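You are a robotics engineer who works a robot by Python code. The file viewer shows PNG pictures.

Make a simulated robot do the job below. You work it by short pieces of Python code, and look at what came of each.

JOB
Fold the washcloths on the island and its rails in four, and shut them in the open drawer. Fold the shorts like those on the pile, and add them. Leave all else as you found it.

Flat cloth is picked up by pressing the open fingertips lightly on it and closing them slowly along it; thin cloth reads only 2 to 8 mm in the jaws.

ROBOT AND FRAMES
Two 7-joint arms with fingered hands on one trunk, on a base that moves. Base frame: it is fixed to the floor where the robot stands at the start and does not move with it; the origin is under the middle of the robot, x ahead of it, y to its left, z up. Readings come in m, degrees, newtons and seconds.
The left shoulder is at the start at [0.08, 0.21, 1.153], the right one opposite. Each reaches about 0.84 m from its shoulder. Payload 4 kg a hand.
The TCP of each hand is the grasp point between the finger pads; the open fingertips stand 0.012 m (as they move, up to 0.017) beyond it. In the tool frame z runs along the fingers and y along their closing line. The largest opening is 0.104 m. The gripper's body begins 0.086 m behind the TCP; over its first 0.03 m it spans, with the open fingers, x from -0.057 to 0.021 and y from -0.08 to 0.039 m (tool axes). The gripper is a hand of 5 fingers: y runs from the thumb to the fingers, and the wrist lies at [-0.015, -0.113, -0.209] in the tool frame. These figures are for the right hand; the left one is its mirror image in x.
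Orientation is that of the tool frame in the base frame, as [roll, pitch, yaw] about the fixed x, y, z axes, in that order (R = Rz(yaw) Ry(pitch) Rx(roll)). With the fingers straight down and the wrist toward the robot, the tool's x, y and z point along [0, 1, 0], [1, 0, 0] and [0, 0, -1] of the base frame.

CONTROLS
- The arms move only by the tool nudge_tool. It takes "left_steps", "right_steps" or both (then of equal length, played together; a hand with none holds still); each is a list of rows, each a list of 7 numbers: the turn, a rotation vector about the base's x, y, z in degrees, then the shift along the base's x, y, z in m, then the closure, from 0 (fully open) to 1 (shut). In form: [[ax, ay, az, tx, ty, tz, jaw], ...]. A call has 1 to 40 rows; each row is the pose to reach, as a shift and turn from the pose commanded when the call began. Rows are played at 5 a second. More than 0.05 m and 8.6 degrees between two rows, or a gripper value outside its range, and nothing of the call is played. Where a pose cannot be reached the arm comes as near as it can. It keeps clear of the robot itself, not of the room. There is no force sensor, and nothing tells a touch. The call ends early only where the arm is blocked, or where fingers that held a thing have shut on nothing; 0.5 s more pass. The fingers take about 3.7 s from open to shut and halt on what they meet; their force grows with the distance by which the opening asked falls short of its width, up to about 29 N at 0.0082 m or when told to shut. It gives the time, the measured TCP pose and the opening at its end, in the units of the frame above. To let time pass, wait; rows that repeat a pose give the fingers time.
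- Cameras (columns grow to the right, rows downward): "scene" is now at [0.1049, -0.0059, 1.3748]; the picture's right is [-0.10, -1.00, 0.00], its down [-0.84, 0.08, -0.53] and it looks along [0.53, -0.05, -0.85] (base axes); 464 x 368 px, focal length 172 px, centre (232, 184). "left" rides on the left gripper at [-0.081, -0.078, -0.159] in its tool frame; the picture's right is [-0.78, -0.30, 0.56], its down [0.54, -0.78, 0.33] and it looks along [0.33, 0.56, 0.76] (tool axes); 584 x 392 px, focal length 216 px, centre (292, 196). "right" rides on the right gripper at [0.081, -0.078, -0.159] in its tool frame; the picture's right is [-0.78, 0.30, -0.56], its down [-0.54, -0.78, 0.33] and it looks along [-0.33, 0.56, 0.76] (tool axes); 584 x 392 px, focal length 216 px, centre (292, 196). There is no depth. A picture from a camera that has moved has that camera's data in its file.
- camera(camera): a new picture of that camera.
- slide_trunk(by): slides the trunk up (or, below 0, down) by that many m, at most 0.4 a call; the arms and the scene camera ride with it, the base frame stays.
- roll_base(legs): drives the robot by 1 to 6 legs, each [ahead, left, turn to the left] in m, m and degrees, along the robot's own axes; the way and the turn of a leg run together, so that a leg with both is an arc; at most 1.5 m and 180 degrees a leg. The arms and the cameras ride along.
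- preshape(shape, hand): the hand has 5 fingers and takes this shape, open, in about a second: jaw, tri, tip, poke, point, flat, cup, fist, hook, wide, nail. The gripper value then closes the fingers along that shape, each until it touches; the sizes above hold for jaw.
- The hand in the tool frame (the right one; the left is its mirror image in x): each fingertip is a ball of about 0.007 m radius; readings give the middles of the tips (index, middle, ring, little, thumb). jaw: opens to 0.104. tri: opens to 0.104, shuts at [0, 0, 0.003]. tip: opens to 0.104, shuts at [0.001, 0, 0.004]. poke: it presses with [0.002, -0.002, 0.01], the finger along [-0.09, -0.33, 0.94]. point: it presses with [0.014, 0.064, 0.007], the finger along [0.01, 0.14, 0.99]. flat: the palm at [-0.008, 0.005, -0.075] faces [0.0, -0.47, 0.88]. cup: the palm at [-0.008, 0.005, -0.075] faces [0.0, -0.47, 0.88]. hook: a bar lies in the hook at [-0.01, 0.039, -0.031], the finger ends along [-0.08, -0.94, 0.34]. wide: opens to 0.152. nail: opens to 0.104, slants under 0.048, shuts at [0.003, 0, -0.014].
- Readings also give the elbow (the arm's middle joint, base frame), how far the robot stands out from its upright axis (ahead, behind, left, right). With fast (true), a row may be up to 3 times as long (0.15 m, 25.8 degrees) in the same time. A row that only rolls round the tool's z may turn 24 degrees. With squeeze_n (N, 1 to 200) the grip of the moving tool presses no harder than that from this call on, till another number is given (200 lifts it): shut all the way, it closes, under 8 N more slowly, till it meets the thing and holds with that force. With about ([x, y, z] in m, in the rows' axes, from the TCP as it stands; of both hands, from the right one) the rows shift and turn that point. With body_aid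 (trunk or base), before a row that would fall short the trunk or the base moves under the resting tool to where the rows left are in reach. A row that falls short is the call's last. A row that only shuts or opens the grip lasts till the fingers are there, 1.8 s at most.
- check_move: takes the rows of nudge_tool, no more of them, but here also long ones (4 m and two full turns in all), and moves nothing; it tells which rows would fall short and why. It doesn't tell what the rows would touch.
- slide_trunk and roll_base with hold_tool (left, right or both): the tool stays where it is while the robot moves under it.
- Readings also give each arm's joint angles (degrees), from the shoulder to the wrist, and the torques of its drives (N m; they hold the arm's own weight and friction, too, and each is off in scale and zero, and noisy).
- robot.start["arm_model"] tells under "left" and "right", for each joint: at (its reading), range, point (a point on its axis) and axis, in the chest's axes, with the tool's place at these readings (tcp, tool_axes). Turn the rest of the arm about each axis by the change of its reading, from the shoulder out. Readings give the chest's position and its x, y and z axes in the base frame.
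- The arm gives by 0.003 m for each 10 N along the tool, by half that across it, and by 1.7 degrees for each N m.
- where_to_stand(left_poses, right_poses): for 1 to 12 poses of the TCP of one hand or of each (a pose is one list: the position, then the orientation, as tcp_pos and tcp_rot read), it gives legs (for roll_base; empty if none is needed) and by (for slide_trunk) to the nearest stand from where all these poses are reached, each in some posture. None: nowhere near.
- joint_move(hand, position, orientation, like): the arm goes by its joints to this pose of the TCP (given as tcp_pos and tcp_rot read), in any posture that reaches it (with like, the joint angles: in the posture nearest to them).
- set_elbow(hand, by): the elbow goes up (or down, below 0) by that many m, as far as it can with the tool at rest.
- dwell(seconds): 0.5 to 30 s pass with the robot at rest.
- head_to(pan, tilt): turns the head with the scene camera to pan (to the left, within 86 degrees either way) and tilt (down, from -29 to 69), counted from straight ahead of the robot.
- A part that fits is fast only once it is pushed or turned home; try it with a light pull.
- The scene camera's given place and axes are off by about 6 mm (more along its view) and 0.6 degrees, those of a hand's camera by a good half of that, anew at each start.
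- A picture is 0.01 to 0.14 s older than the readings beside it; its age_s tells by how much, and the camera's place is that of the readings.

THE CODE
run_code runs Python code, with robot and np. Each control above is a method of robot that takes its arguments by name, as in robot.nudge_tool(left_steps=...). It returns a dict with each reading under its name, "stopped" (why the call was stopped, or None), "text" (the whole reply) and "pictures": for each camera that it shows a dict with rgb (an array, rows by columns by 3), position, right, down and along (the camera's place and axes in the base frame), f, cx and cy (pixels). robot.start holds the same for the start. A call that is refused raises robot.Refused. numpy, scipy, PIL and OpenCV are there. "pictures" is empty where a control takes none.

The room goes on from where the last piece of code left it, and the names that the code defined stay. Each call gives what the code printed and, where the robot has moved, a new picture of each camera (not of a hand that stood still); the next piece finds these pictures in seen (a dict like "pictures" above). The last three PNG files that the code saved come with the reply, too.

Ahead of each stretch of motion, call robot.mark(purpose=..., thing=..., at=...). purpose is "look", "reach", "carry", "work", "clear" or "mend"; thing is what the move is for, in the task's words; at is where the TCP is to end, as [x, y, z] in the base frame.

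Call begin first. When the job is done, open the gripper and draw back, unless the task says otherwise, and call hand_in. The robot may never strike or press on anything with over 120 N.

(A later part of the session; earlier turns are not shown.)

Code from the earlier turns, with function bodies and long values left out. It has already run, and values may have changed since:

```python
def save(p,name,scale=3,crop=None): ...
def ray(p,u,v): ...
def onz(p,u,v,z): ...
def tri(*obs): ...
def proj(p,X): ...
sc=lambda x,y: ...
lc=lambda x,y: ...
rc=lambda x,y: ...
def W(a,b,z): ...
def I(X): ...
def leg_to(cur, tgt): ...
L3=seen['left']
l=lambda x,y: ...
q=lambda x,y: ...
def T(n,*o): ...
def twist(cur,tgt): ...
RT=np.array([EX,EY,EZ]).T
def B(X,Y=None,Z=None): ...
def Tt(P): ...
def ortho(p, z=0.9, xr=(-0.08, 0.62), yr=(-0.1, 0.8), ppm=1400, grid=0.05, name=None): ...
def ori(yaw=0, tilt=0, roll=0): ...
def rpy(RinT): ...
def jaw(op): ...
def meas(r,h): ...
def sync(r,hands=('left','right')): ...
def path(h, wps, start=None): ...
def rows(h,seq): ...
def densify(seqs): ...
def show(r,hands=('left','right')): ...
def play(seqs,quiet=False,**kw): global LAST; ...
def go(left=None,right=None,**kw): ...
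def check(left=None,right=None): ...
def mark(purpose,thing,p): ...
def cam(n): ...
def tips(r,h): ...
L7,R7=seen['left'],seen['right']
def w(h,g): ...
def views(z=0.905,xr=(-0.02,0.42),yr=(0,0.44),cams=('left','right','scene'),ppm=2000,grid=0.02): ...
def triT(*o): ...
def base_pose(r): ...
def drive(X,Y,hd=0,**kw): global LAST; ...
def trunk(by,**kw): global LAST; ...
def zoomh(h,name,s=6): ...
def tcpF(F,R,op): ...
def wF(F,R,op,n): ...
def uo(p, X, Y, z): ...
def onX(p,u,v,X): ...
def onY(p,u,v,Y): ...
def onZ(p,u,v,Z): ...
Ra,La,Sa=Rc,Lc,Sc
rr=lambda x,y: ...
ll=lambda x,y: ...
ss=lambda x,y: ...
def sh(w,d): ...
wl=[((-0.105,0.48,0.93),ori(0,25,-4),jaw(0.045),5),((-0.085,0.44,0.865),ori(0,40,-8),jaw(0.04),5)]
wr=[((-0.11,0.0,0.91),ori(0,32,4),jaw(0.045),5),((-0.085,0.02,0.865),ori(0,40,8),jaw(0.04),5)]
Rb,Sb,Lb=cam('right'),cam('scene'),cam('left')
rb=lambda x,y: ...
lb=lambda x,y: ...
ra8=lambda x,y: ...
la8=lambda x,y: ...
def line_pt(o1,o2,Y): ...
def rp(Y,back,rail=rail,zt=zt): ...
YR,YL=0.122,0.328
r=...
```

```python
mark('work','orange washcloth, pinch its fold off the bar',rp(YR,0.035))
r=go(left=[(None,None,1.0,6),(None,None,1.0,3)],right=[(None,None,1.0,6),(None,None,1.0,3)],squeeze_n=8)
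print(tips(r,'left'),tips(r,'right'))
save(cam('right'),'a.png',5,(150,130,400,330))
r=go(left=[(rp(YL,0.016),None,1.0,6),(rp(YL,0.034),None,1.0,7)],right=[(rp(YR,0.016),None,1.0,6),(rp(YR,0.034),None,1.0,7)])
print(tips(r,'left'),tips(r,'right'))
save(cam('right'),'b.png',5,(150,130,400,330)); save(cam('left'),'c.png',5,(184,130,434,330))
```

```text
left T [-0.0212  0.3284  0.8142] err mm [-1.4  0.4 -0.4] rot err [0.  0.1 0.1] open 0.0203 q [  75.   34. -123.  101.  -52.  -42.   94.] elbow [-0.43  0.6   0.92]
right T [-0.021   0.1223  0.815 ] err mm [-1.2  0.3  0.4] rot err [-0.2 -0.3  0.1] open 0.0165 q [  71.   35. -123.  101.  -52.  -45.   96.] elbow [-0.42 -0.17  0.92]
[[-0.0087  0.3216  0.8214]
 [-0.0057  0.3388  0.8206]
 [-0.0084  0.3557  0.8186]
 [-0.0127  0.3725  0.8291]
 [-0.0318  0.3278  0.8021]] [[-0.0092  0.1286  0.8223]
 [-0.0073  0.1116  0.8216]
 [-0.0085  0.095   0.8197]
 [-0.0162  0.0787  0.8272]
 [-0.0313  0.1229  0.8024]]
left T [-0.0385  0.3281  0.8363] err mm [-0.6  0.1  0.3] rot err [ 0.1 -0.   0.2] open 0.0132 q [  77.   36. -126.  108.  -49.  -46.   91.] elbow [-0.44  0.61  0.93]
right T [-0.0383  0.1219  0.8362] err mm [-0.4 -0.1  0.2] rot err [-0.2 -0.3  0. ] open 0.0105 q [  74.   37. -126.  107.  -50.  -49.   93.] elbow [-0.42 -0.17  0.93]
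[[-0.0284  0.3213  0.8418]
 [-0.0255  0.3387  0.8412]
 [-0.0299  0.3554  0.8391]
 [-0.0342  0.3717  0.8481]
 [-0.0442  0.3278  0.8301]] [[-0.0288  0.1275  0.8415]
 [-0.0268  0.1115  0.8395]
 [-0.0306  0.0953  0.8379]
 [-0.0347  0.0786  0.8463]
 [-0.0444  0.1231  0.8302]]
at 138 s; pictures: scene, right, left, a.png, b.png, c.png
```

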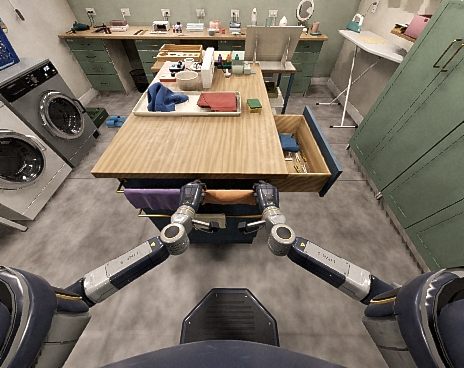

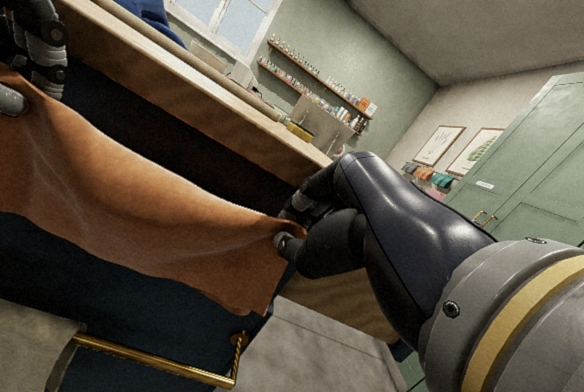

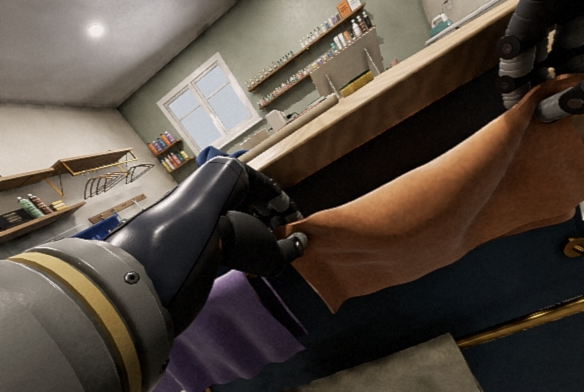

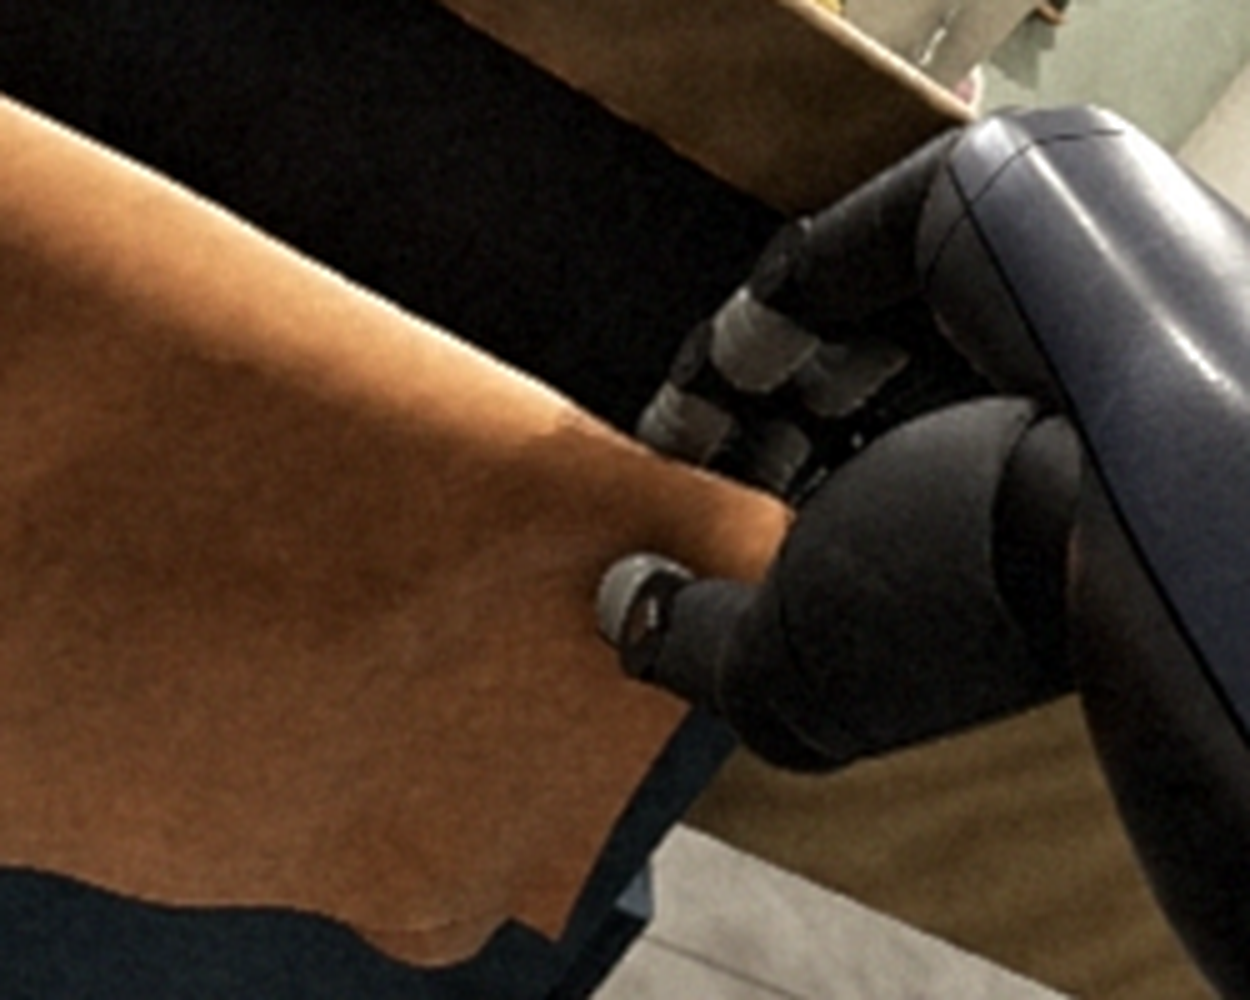

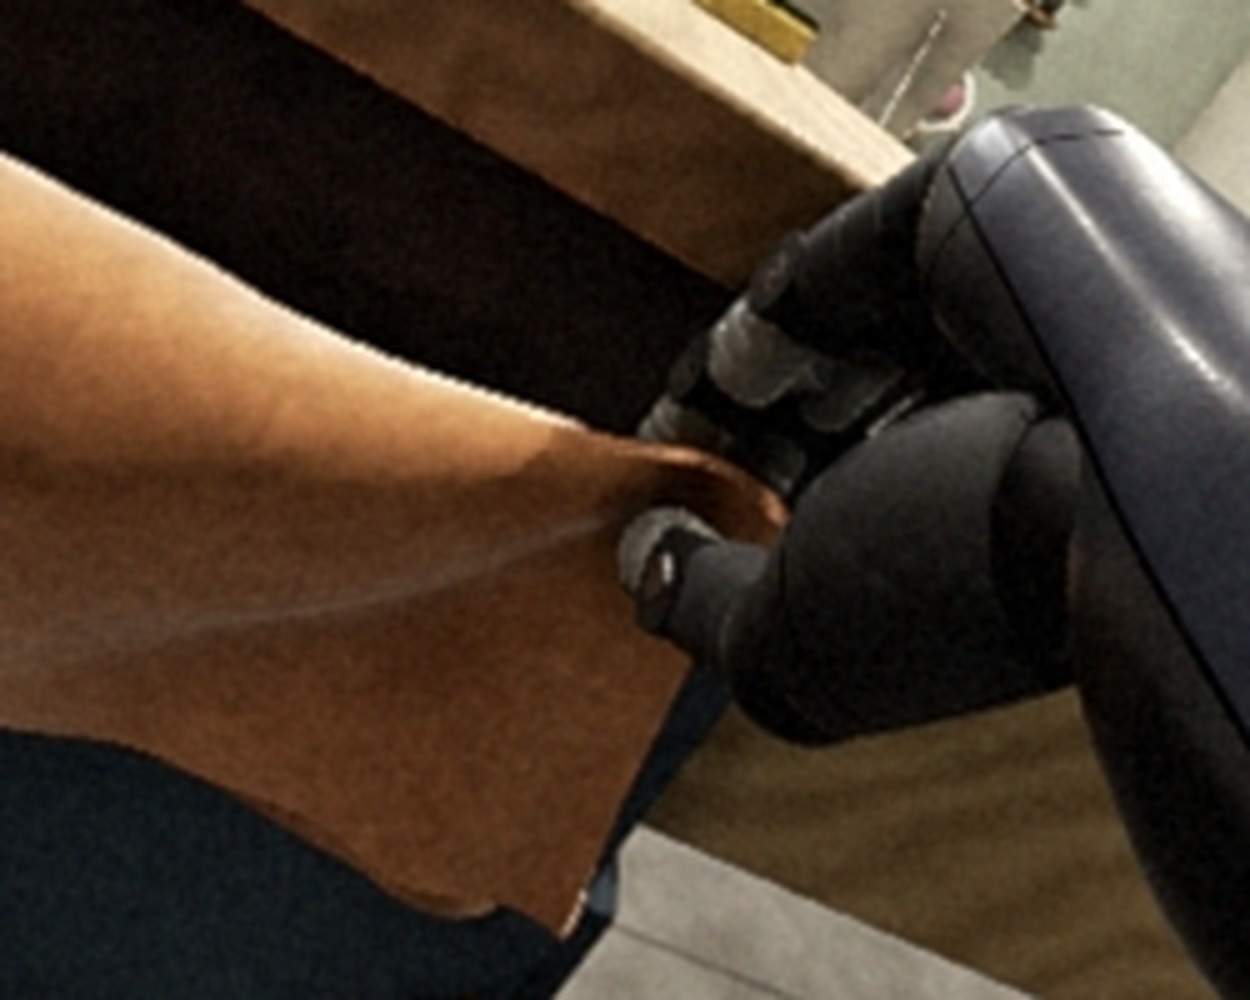

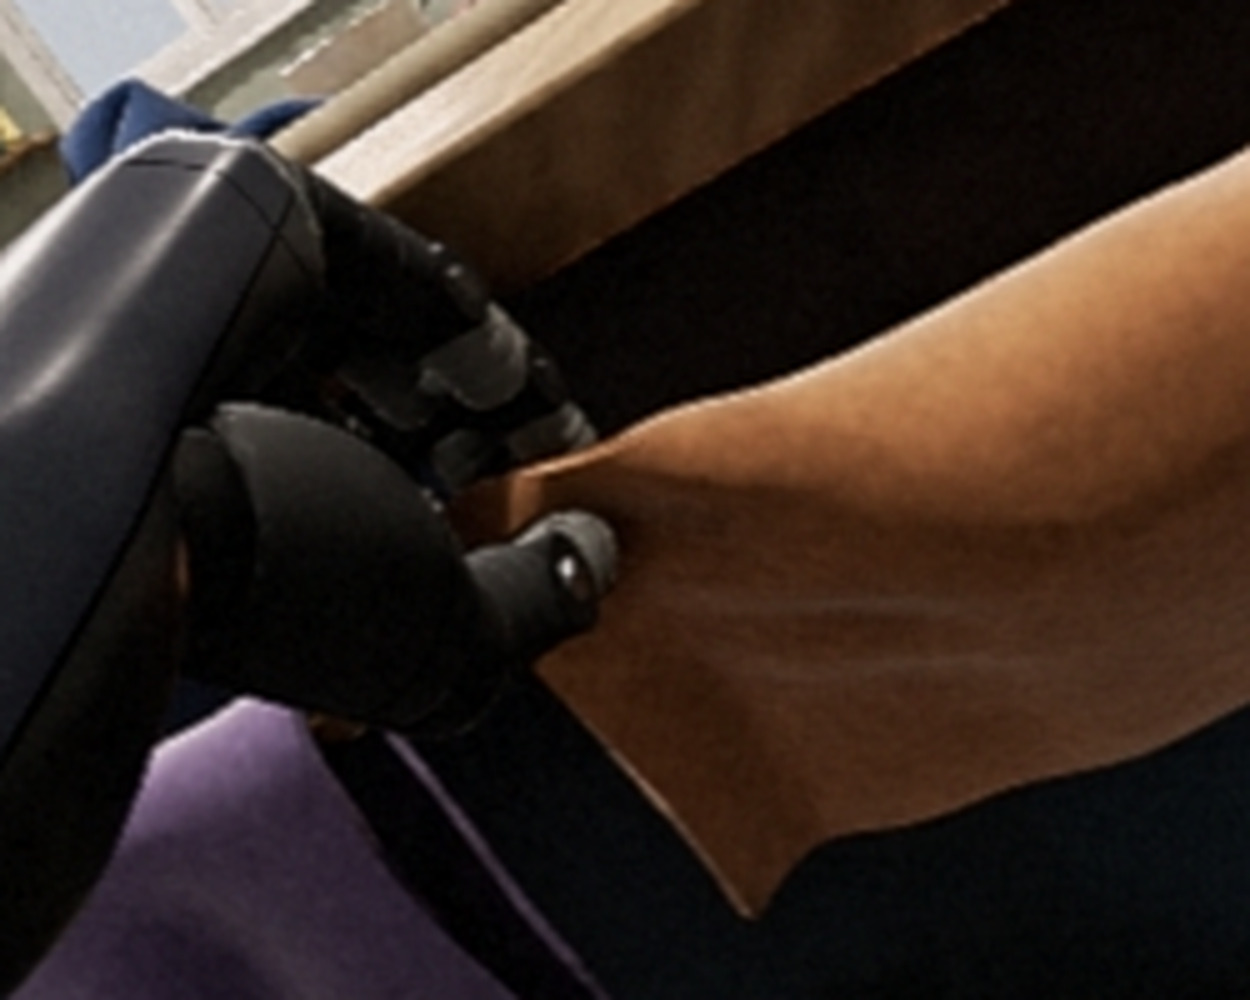

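```python
def both(wps,yr,yl,**kw):
    # wps: X, dY, Z, tilt, jaw, rows
    return go(left=[((X,yl+dY,Z),ori(0,t,-8),j,n) for X,dY,Z,t,j,n in wps],right=[((X,yr+dY,Z),ori(0,t,8),j,n) for X,dY,Z,t,j,n in wps],**kw)
mark('carry','orange washcloth onto the island',[0.0,-0.01,0.912])
r=both([(-0.055,0,0.89,30,1.0,4),(-0.07,-0.01,0.97,20,1.0,4),(-0.055,-0.04,1.05,20,1.0,4),(0.03,-0.10,1.065,30,1.0,5),(0.085,-0.128,1.035,36,1.0,5)],YR-0.003,YL+0.003,squeeze_n=12)
save(cam('right'),'a.png',2.3); save(cam('left'),'b.png',2.3); save(cam('scene'),'c.png',8,(190,100,330,200))
```

```text
left T [0.0843 0.2019 1.0347] err mm [-0.7 -1.1 -0.3] rot err [ 0.2 -0.1  0. ] open 0.0085 q [ 16.  66. -73.  94.   0. -72.  72.] elbow [-0.2   0.52  1.04]
right T [ 0.0845 -0.0092  1.0348] err mm [-0.5 -0.2 -0.2] rot err [ 0.2 -0.   0.1] open 0.0088 q [ 58.  56. -67. 104.  26. -50.  36.] elbow [-0.35 -0.21  0.99]
at 144 s; pictures: scene, right, left, a.png, b.png, c.png
```

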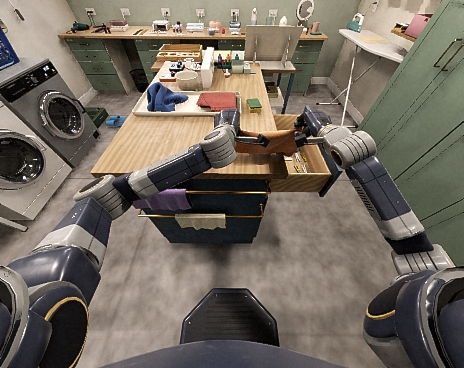

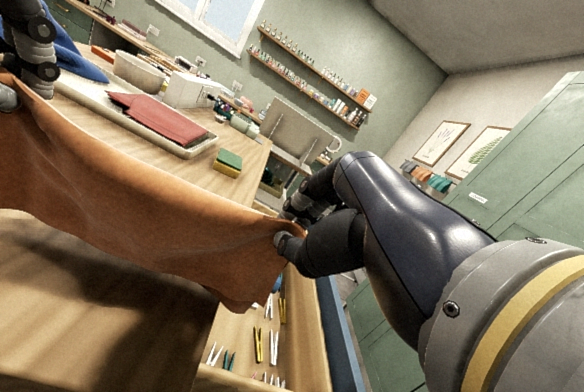

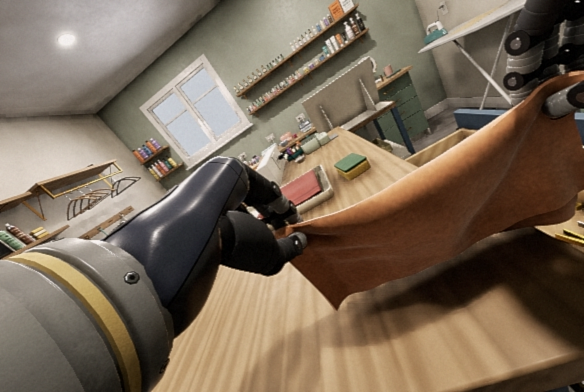

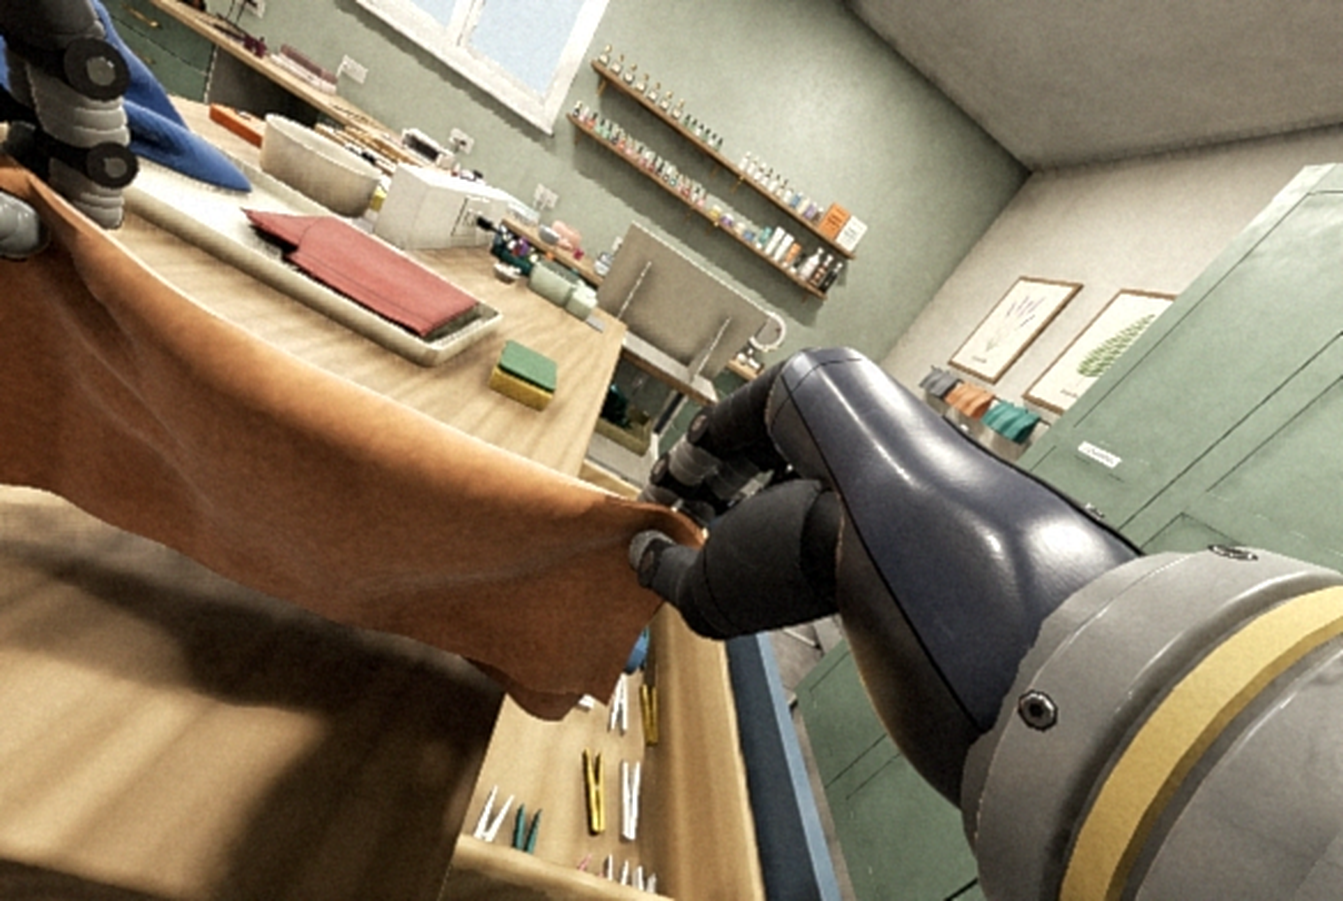

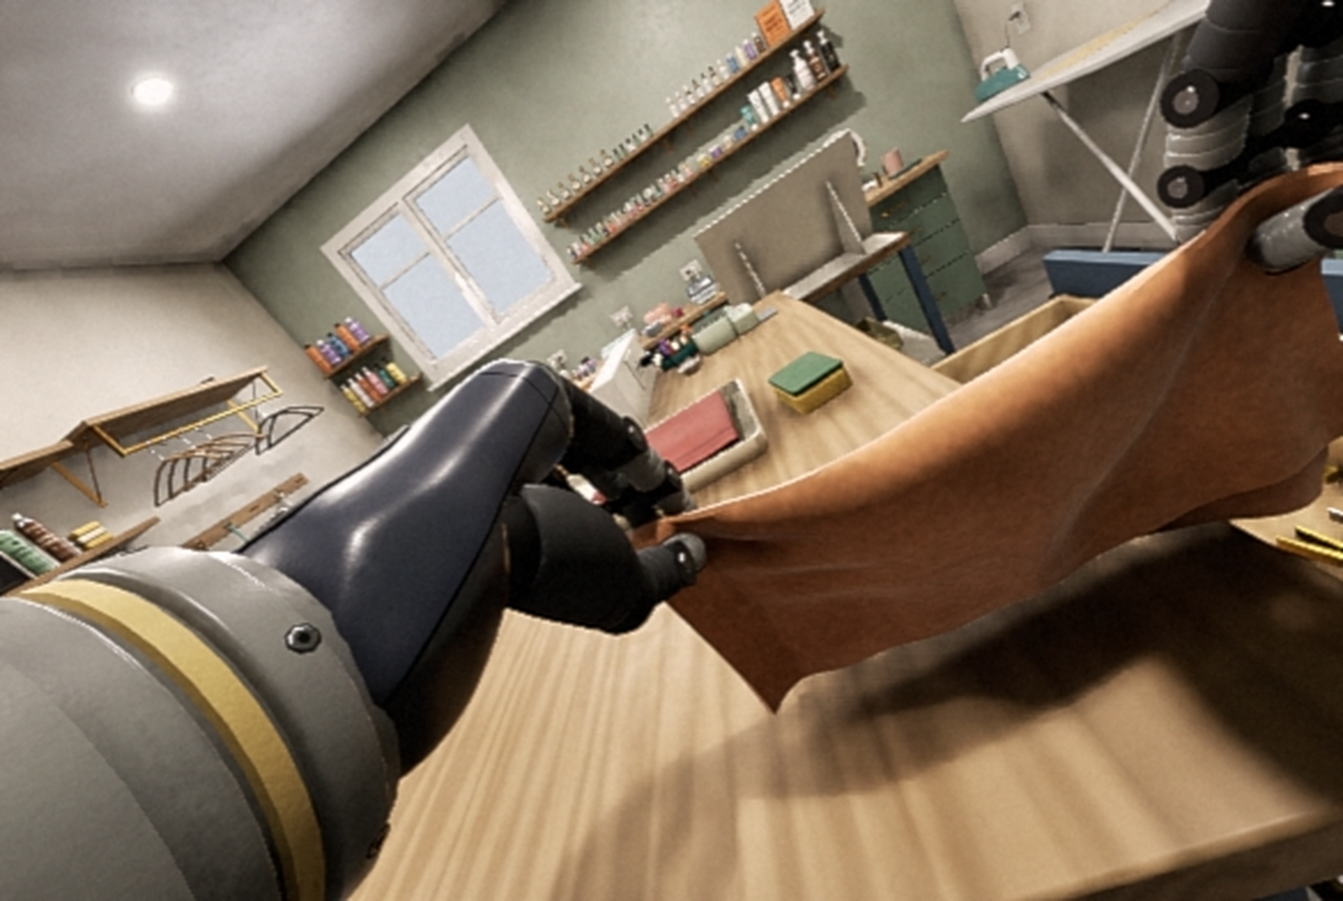

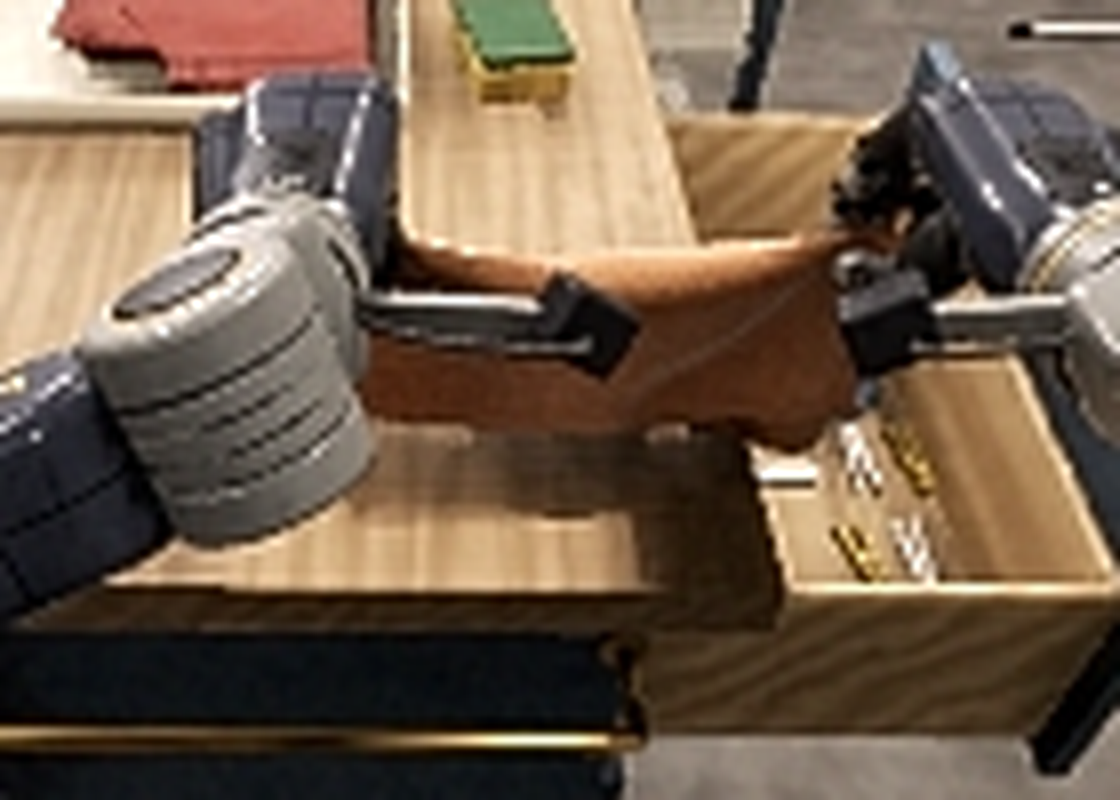

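```python
dY=-0.126
r=both([(0.082,dY,1.005,36,1.0,3),(0.045,dY,0.982,36,1.0,3),(0.016,dY,0.952,36,1.0,3),(0.003,dY,0.928,36,1.0,3),(0.0,dY,0.917,36,1.0,3)],YR-0.003,YL+0.003)
print(tips(r,'left'),tips(r,'right'))
save(cam('right'),'a.png',2.3); save(cam('left'),'b.png',2.3); ortho(cam('scene'),0.906,(-0.08,0.25),(-0.1,0.3),2400,0.02,'c.png')
```

```text
left T [-0.0011  0.2041  0.9168] err mm [-1.1 -0.9 -0.2] rot err [ 0.1 -0.1 -0.1] open 0.0085 q [ 24.  48. -92. 104. -22. -74.  84.] elbow [-0.27  0.54  0.96]
right T [-0.0012 -0.0067  0.9177] err mm [-1.2  0.3  0.7] rot err [ 0.2 -0.   0.1] open 0.0088 q [ 90.  32. -96. 114.  14. -36.  26.] elbow [-0.48 -0.15  0.91]
[[ 0.0088  0.1982  0.9203]
 [ 0.0108  0.2143  0.9196]
 [ 0.006   0.231   0.9165]
 [ 0.0028  0.2485  0.9268]
 [-0.0056  0.2026  0.9115]] [[ 0.008  -0.0008  0.9219]
 [ 0.0095 -0.0173  0.921 ]
 [ 0.0061 -0.0337  0.9176]
 [ 0.0022 -0.0511  0.9265]
 [-0.0062 -0.0056  0.9132]]
at 147 s; pictures: scene, right, left, a.png, b.png, c.png
```

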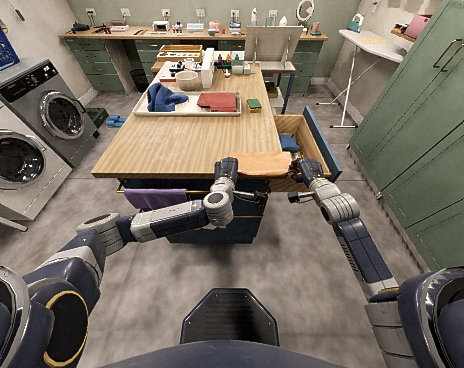

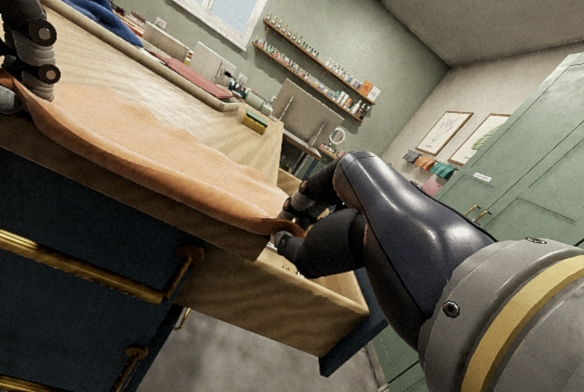

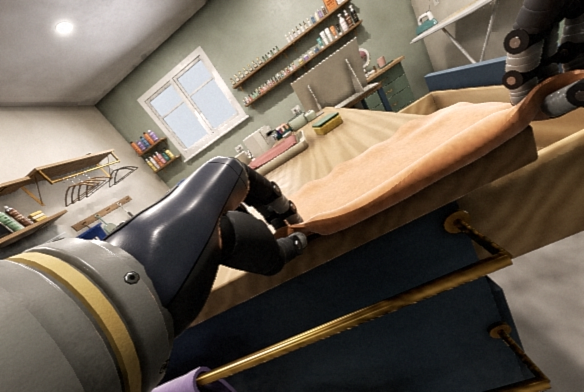

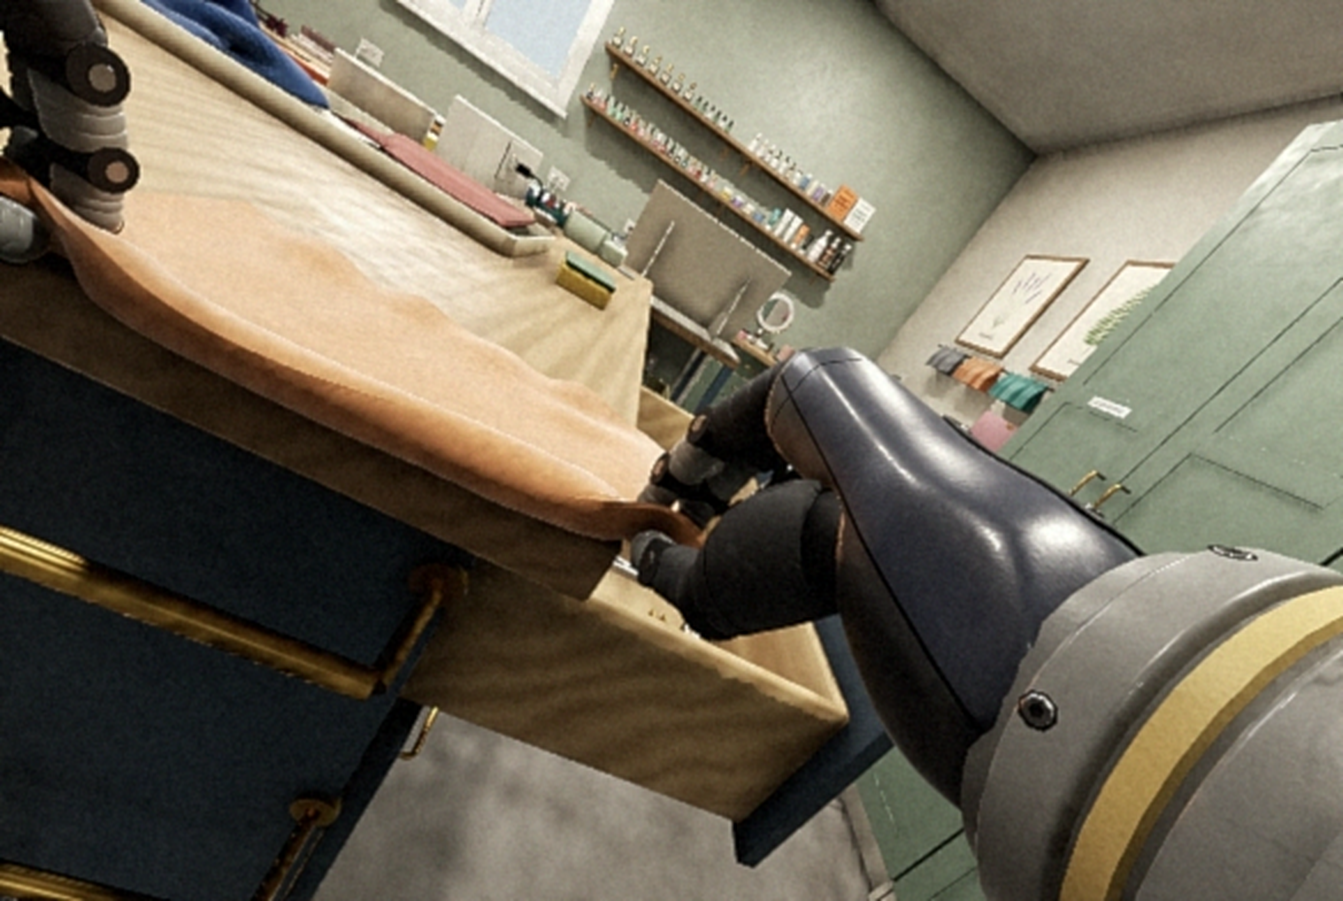

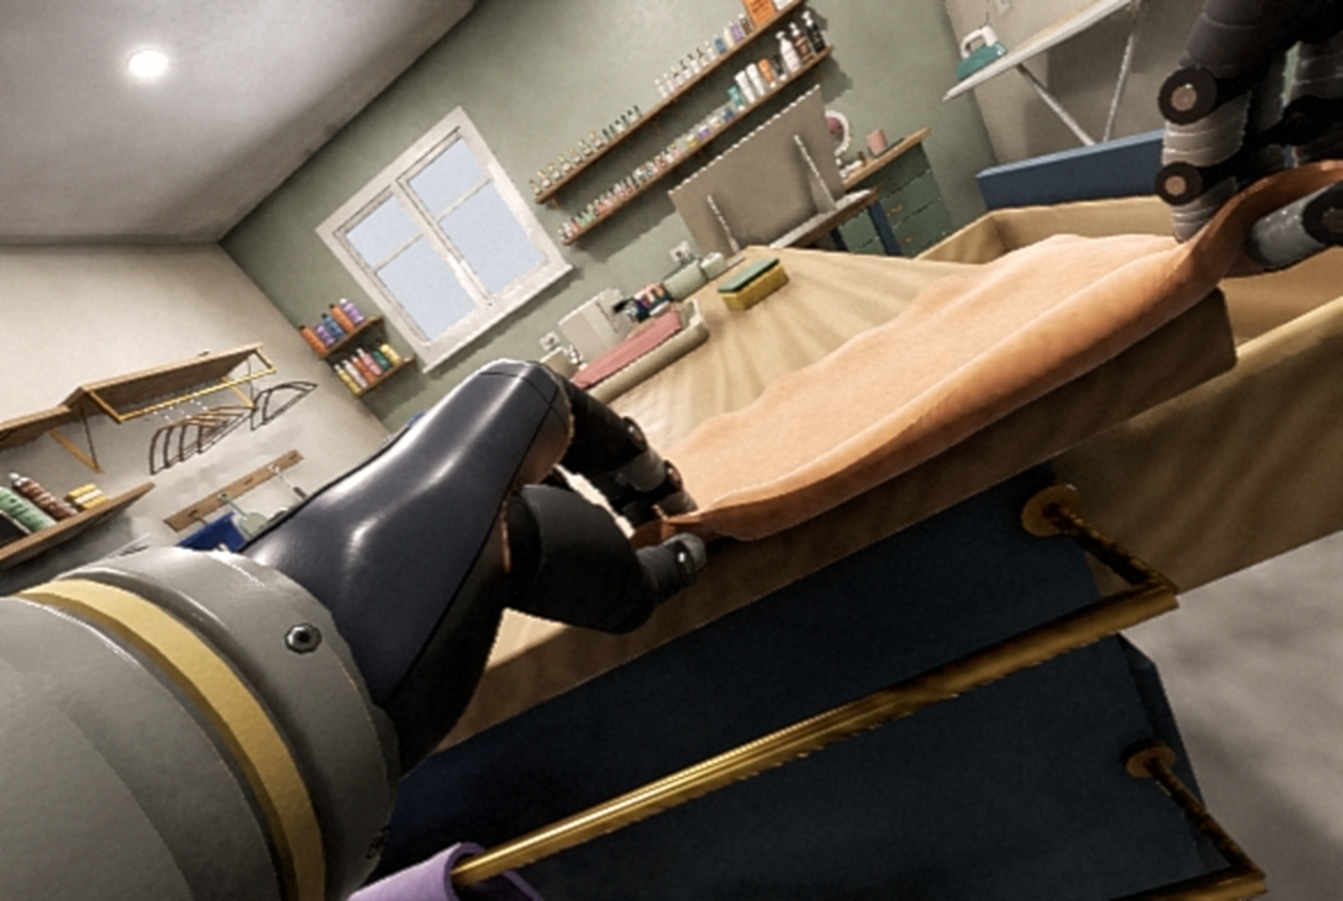

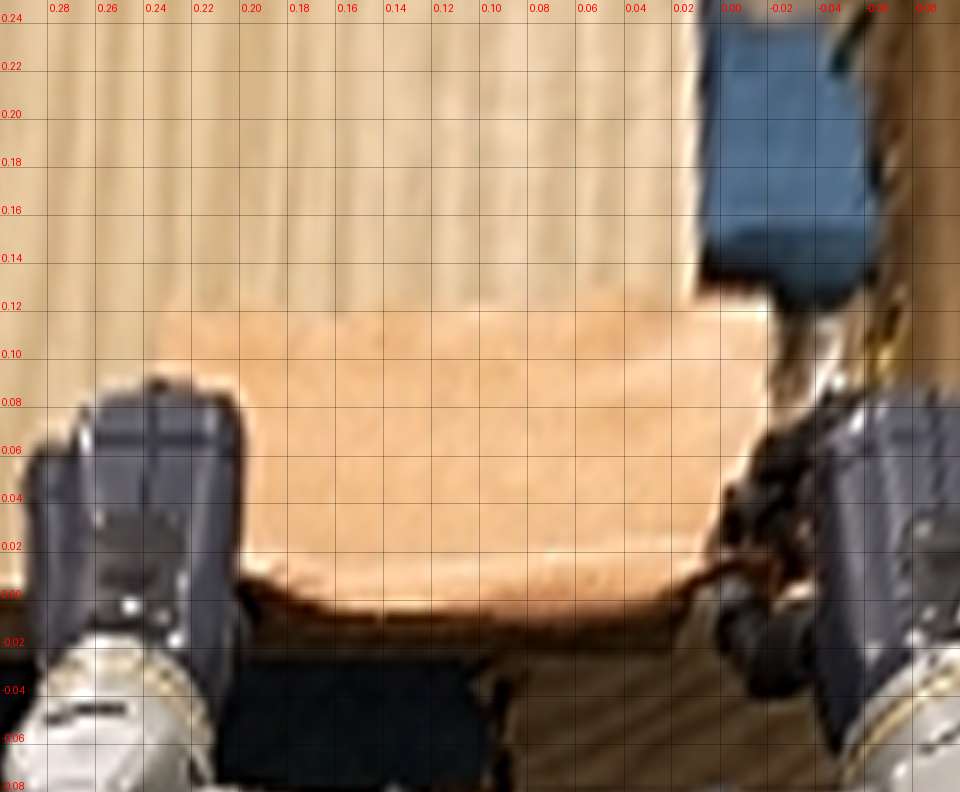

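```python
yr,yl=YR-0.003+dY-0.008,YL+0.003+dY-0.008
def rel(y,roll): 
    return [((-0.008,y,0.916),None,1.0,3),wF((0.001,y,0.921),ori(0,36,roll),0.05,10)]
r=go(left=rel(yl,-8),right=rel(yr,8))
mark('reach','orange washcloth, right end',[0.05,-0.02,0.9])
wl=[((-0.045,yl+0.02,0.96),ori(0,28,-5),None,4),((-0.03,0.36,1.01),ori(0,5,0),None,7)]
wr=[((-0.04,yr-0.01,0.96),ori(12,30,5),None,4),wF((0.05,0.008,0.985),ori(88,20),0.062,10)]
check(right=wr+[wF((0.05,0.008,0.913),ori(88,32),0.062,5),((0.05,0.05,0.99),ori(88,10)),((0.05,0.19,0.94),ori(88,-16))])
```

```text
left T [-0.0276  0.1972  0.9058] err mm [-0.4 -0.4  0.4] rot err [ 0.1 -0.1 -0.1] open 0.049 q [ 24.  45. -96. 106. -26. -77.  86.] elbow [-0.27  0.54  0.96]
right T [-0.0276 -0.0157  0.9057] err mm [-0.4 -0.1  0.3] rot err [ 0.2 -0.   0.1] open 0.0493 q [ 103.   33. -107.  117.   15.  -32.   25.] elbow [-0.51 -0.15  0.92]
every row is in reach
right fingertips at the last pose, as now bent (base frame): [[0.909, 0.362, 0.927], [0.913, 0.346, 0.927], [0.918, 0.33, 0.931], [0.925, 0.316, 0.942], [0.849, 0.344, 0.946]]
at 151 s; pictures: scene, right, left
```

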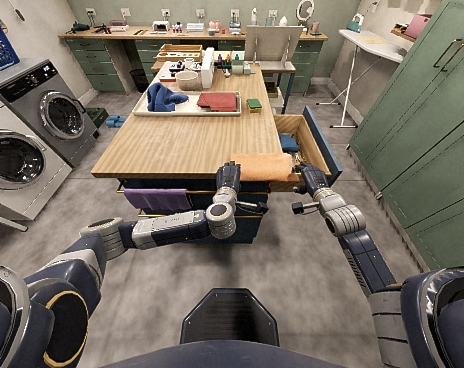

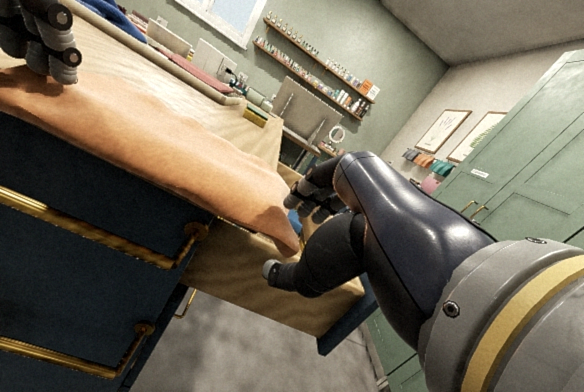

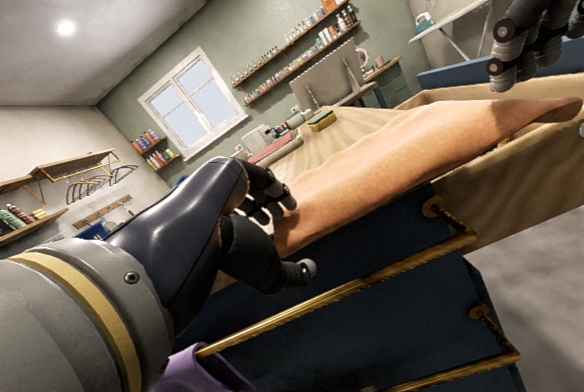

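```python
r=go(left=wl,right=wr)
views(0.906,(-0.08,0.25),(-0.1,0.3),ppm=2400)
```

```text
left T [-0.0303  0.3595  1.01  ] err mm [-0.3 -0.5  0. ] rot err [ 0.  -0.1  0.2] open 0.0493 q [  34.   64.  -58.  112.   35. -102.   47.] elbow [-0.25  0.59  1.02]
right T [ 0.0485 -0.0289  0.9763] err mm [-0.2  0.1  0.5] rot err [ 0.3 -0.1  0.1] open 0.062 q [ 41.  82. -76.  36. 131. -94. -91.] elbow [-0.25 -0.2   1.12]
at 154 s; pictures: scene, right, left, a.png, b.png, c.png
```

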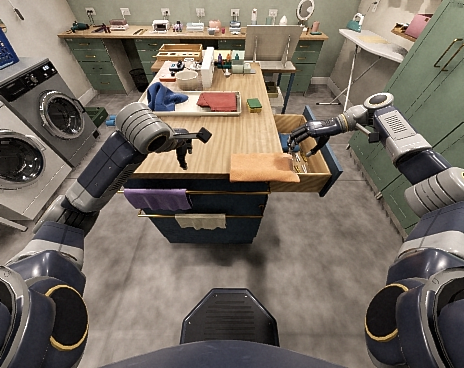

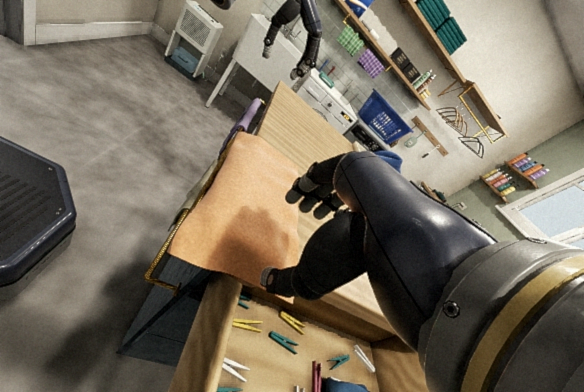

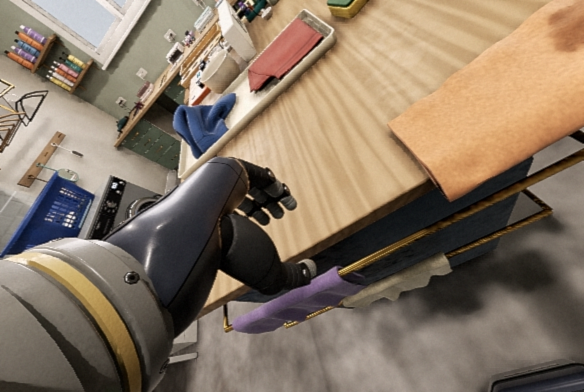

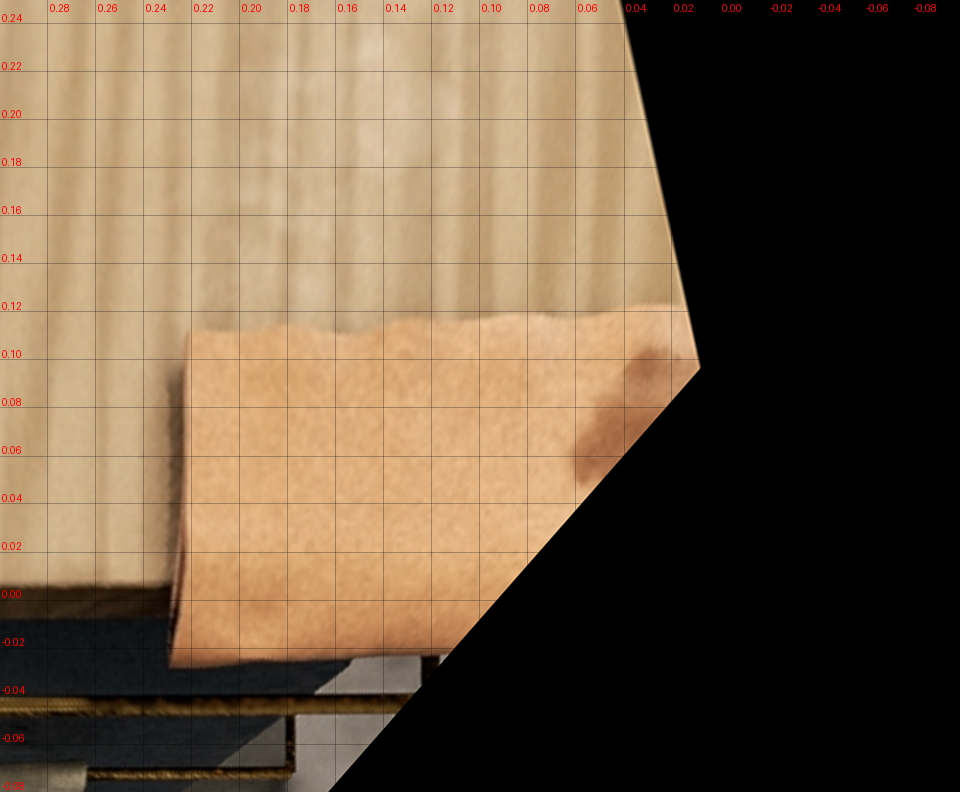

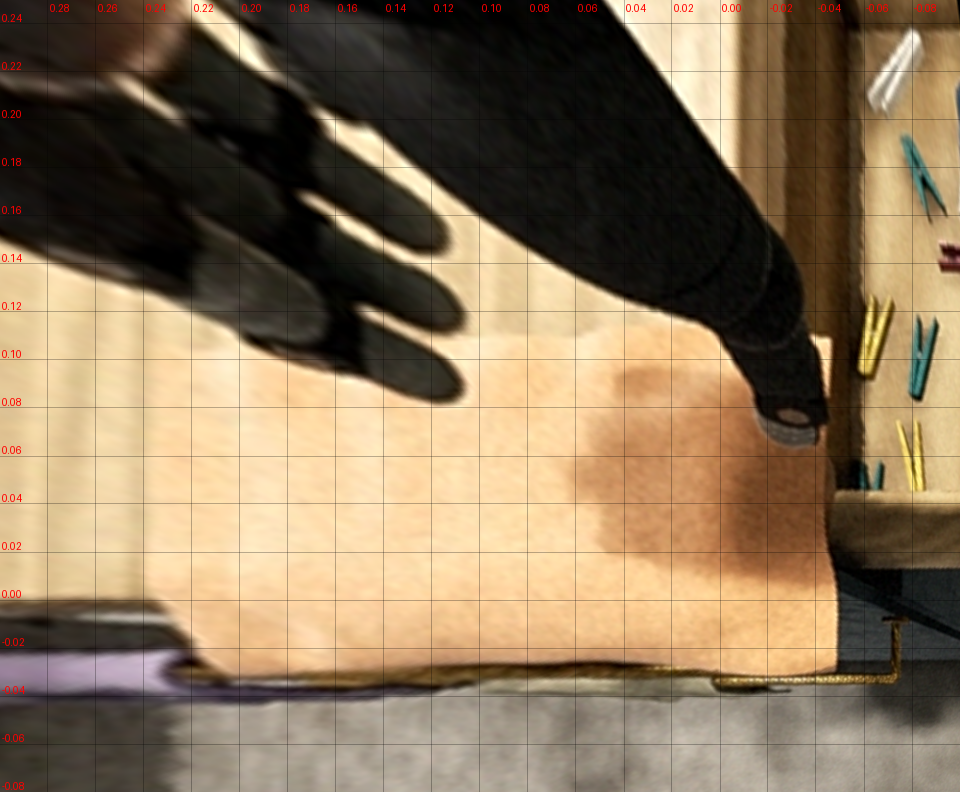

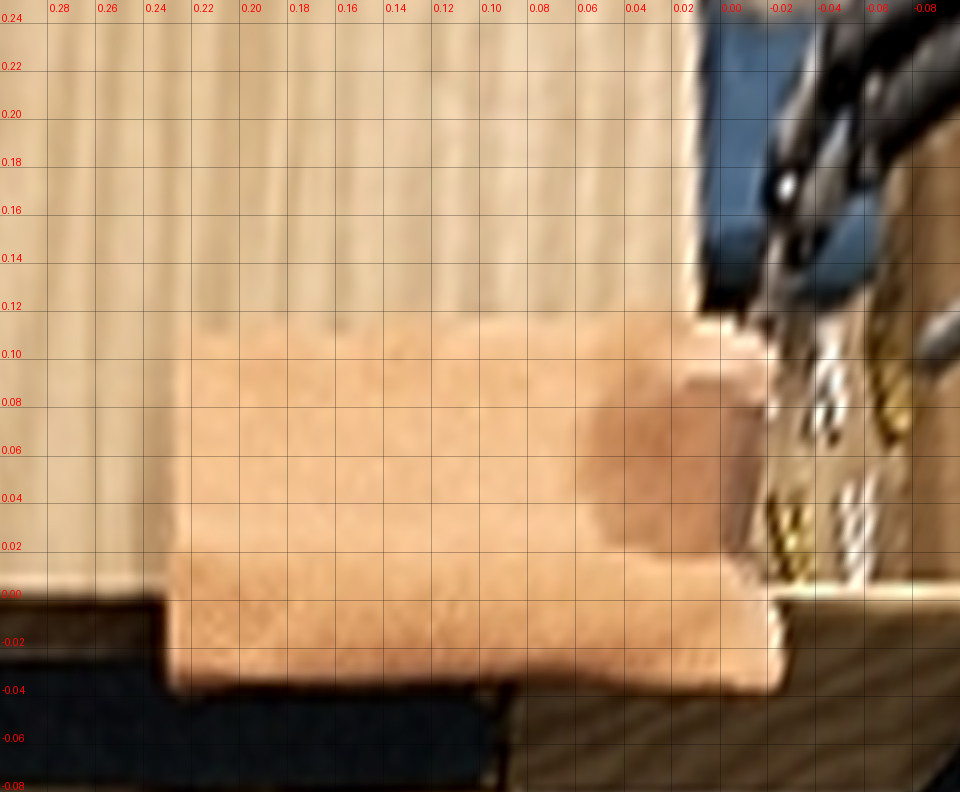

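```python
def wT(Tb,R,op,n): return (np.array(Tb,float)+R.apply([0,op/2+0.007,-0.003]),R,jaw(op),n)
r=drive(-0.48,0.216,hold_tool='right')
Xc=0.040; R42=ori(90,42)
wp=[wT((Xc,-0.062,0.90),R42,0.066,5),wT((Xc,-0.056,0.865),R42,0.066,3),wT((Xc,-0.02,0.866),R42,0.066,4)]
check(right=wp)
r=go(right=wp)
print(tips(r,'right'))
save(cam('right'),'a.png',5,(150,120,400,340)); save(cam('scene'),'b.png',10,(210,120,340,220))
```

```text
base [-0.482  0.22  -0.1  ] None
every row is in reach
right fingertips at the last pose, as now bent (base frame): [[0.731, 0.329, 0.917], [0.735, 0.313, 0.917], [0.736, 0.297, 0.92], [0.734, 0.28, 0.931], [0.676, 0.31, 0.867]]
right T [0.0407 0.0075 0.8946] err mm [ 0.7 -0.2 -0.4] rot err [-0.1 -0.1 -0.1] open 0.0663 q [  50.   62.  -75.   45.  138.  -94. -101.] elbow [-0.25 -0.2   1.02]
[[ 0.0351  0.0402  0.9182]
 [ 0.0511  0.0402  0.9185]
 [ 0.0687  0.0378  0.9218]
 [ 0.0835  0.0296  0.9311]
 [ 0.0405 -0.0207  0.865 ]]
at 159 s; pictures: scene, right, left, a.png, b.png
```

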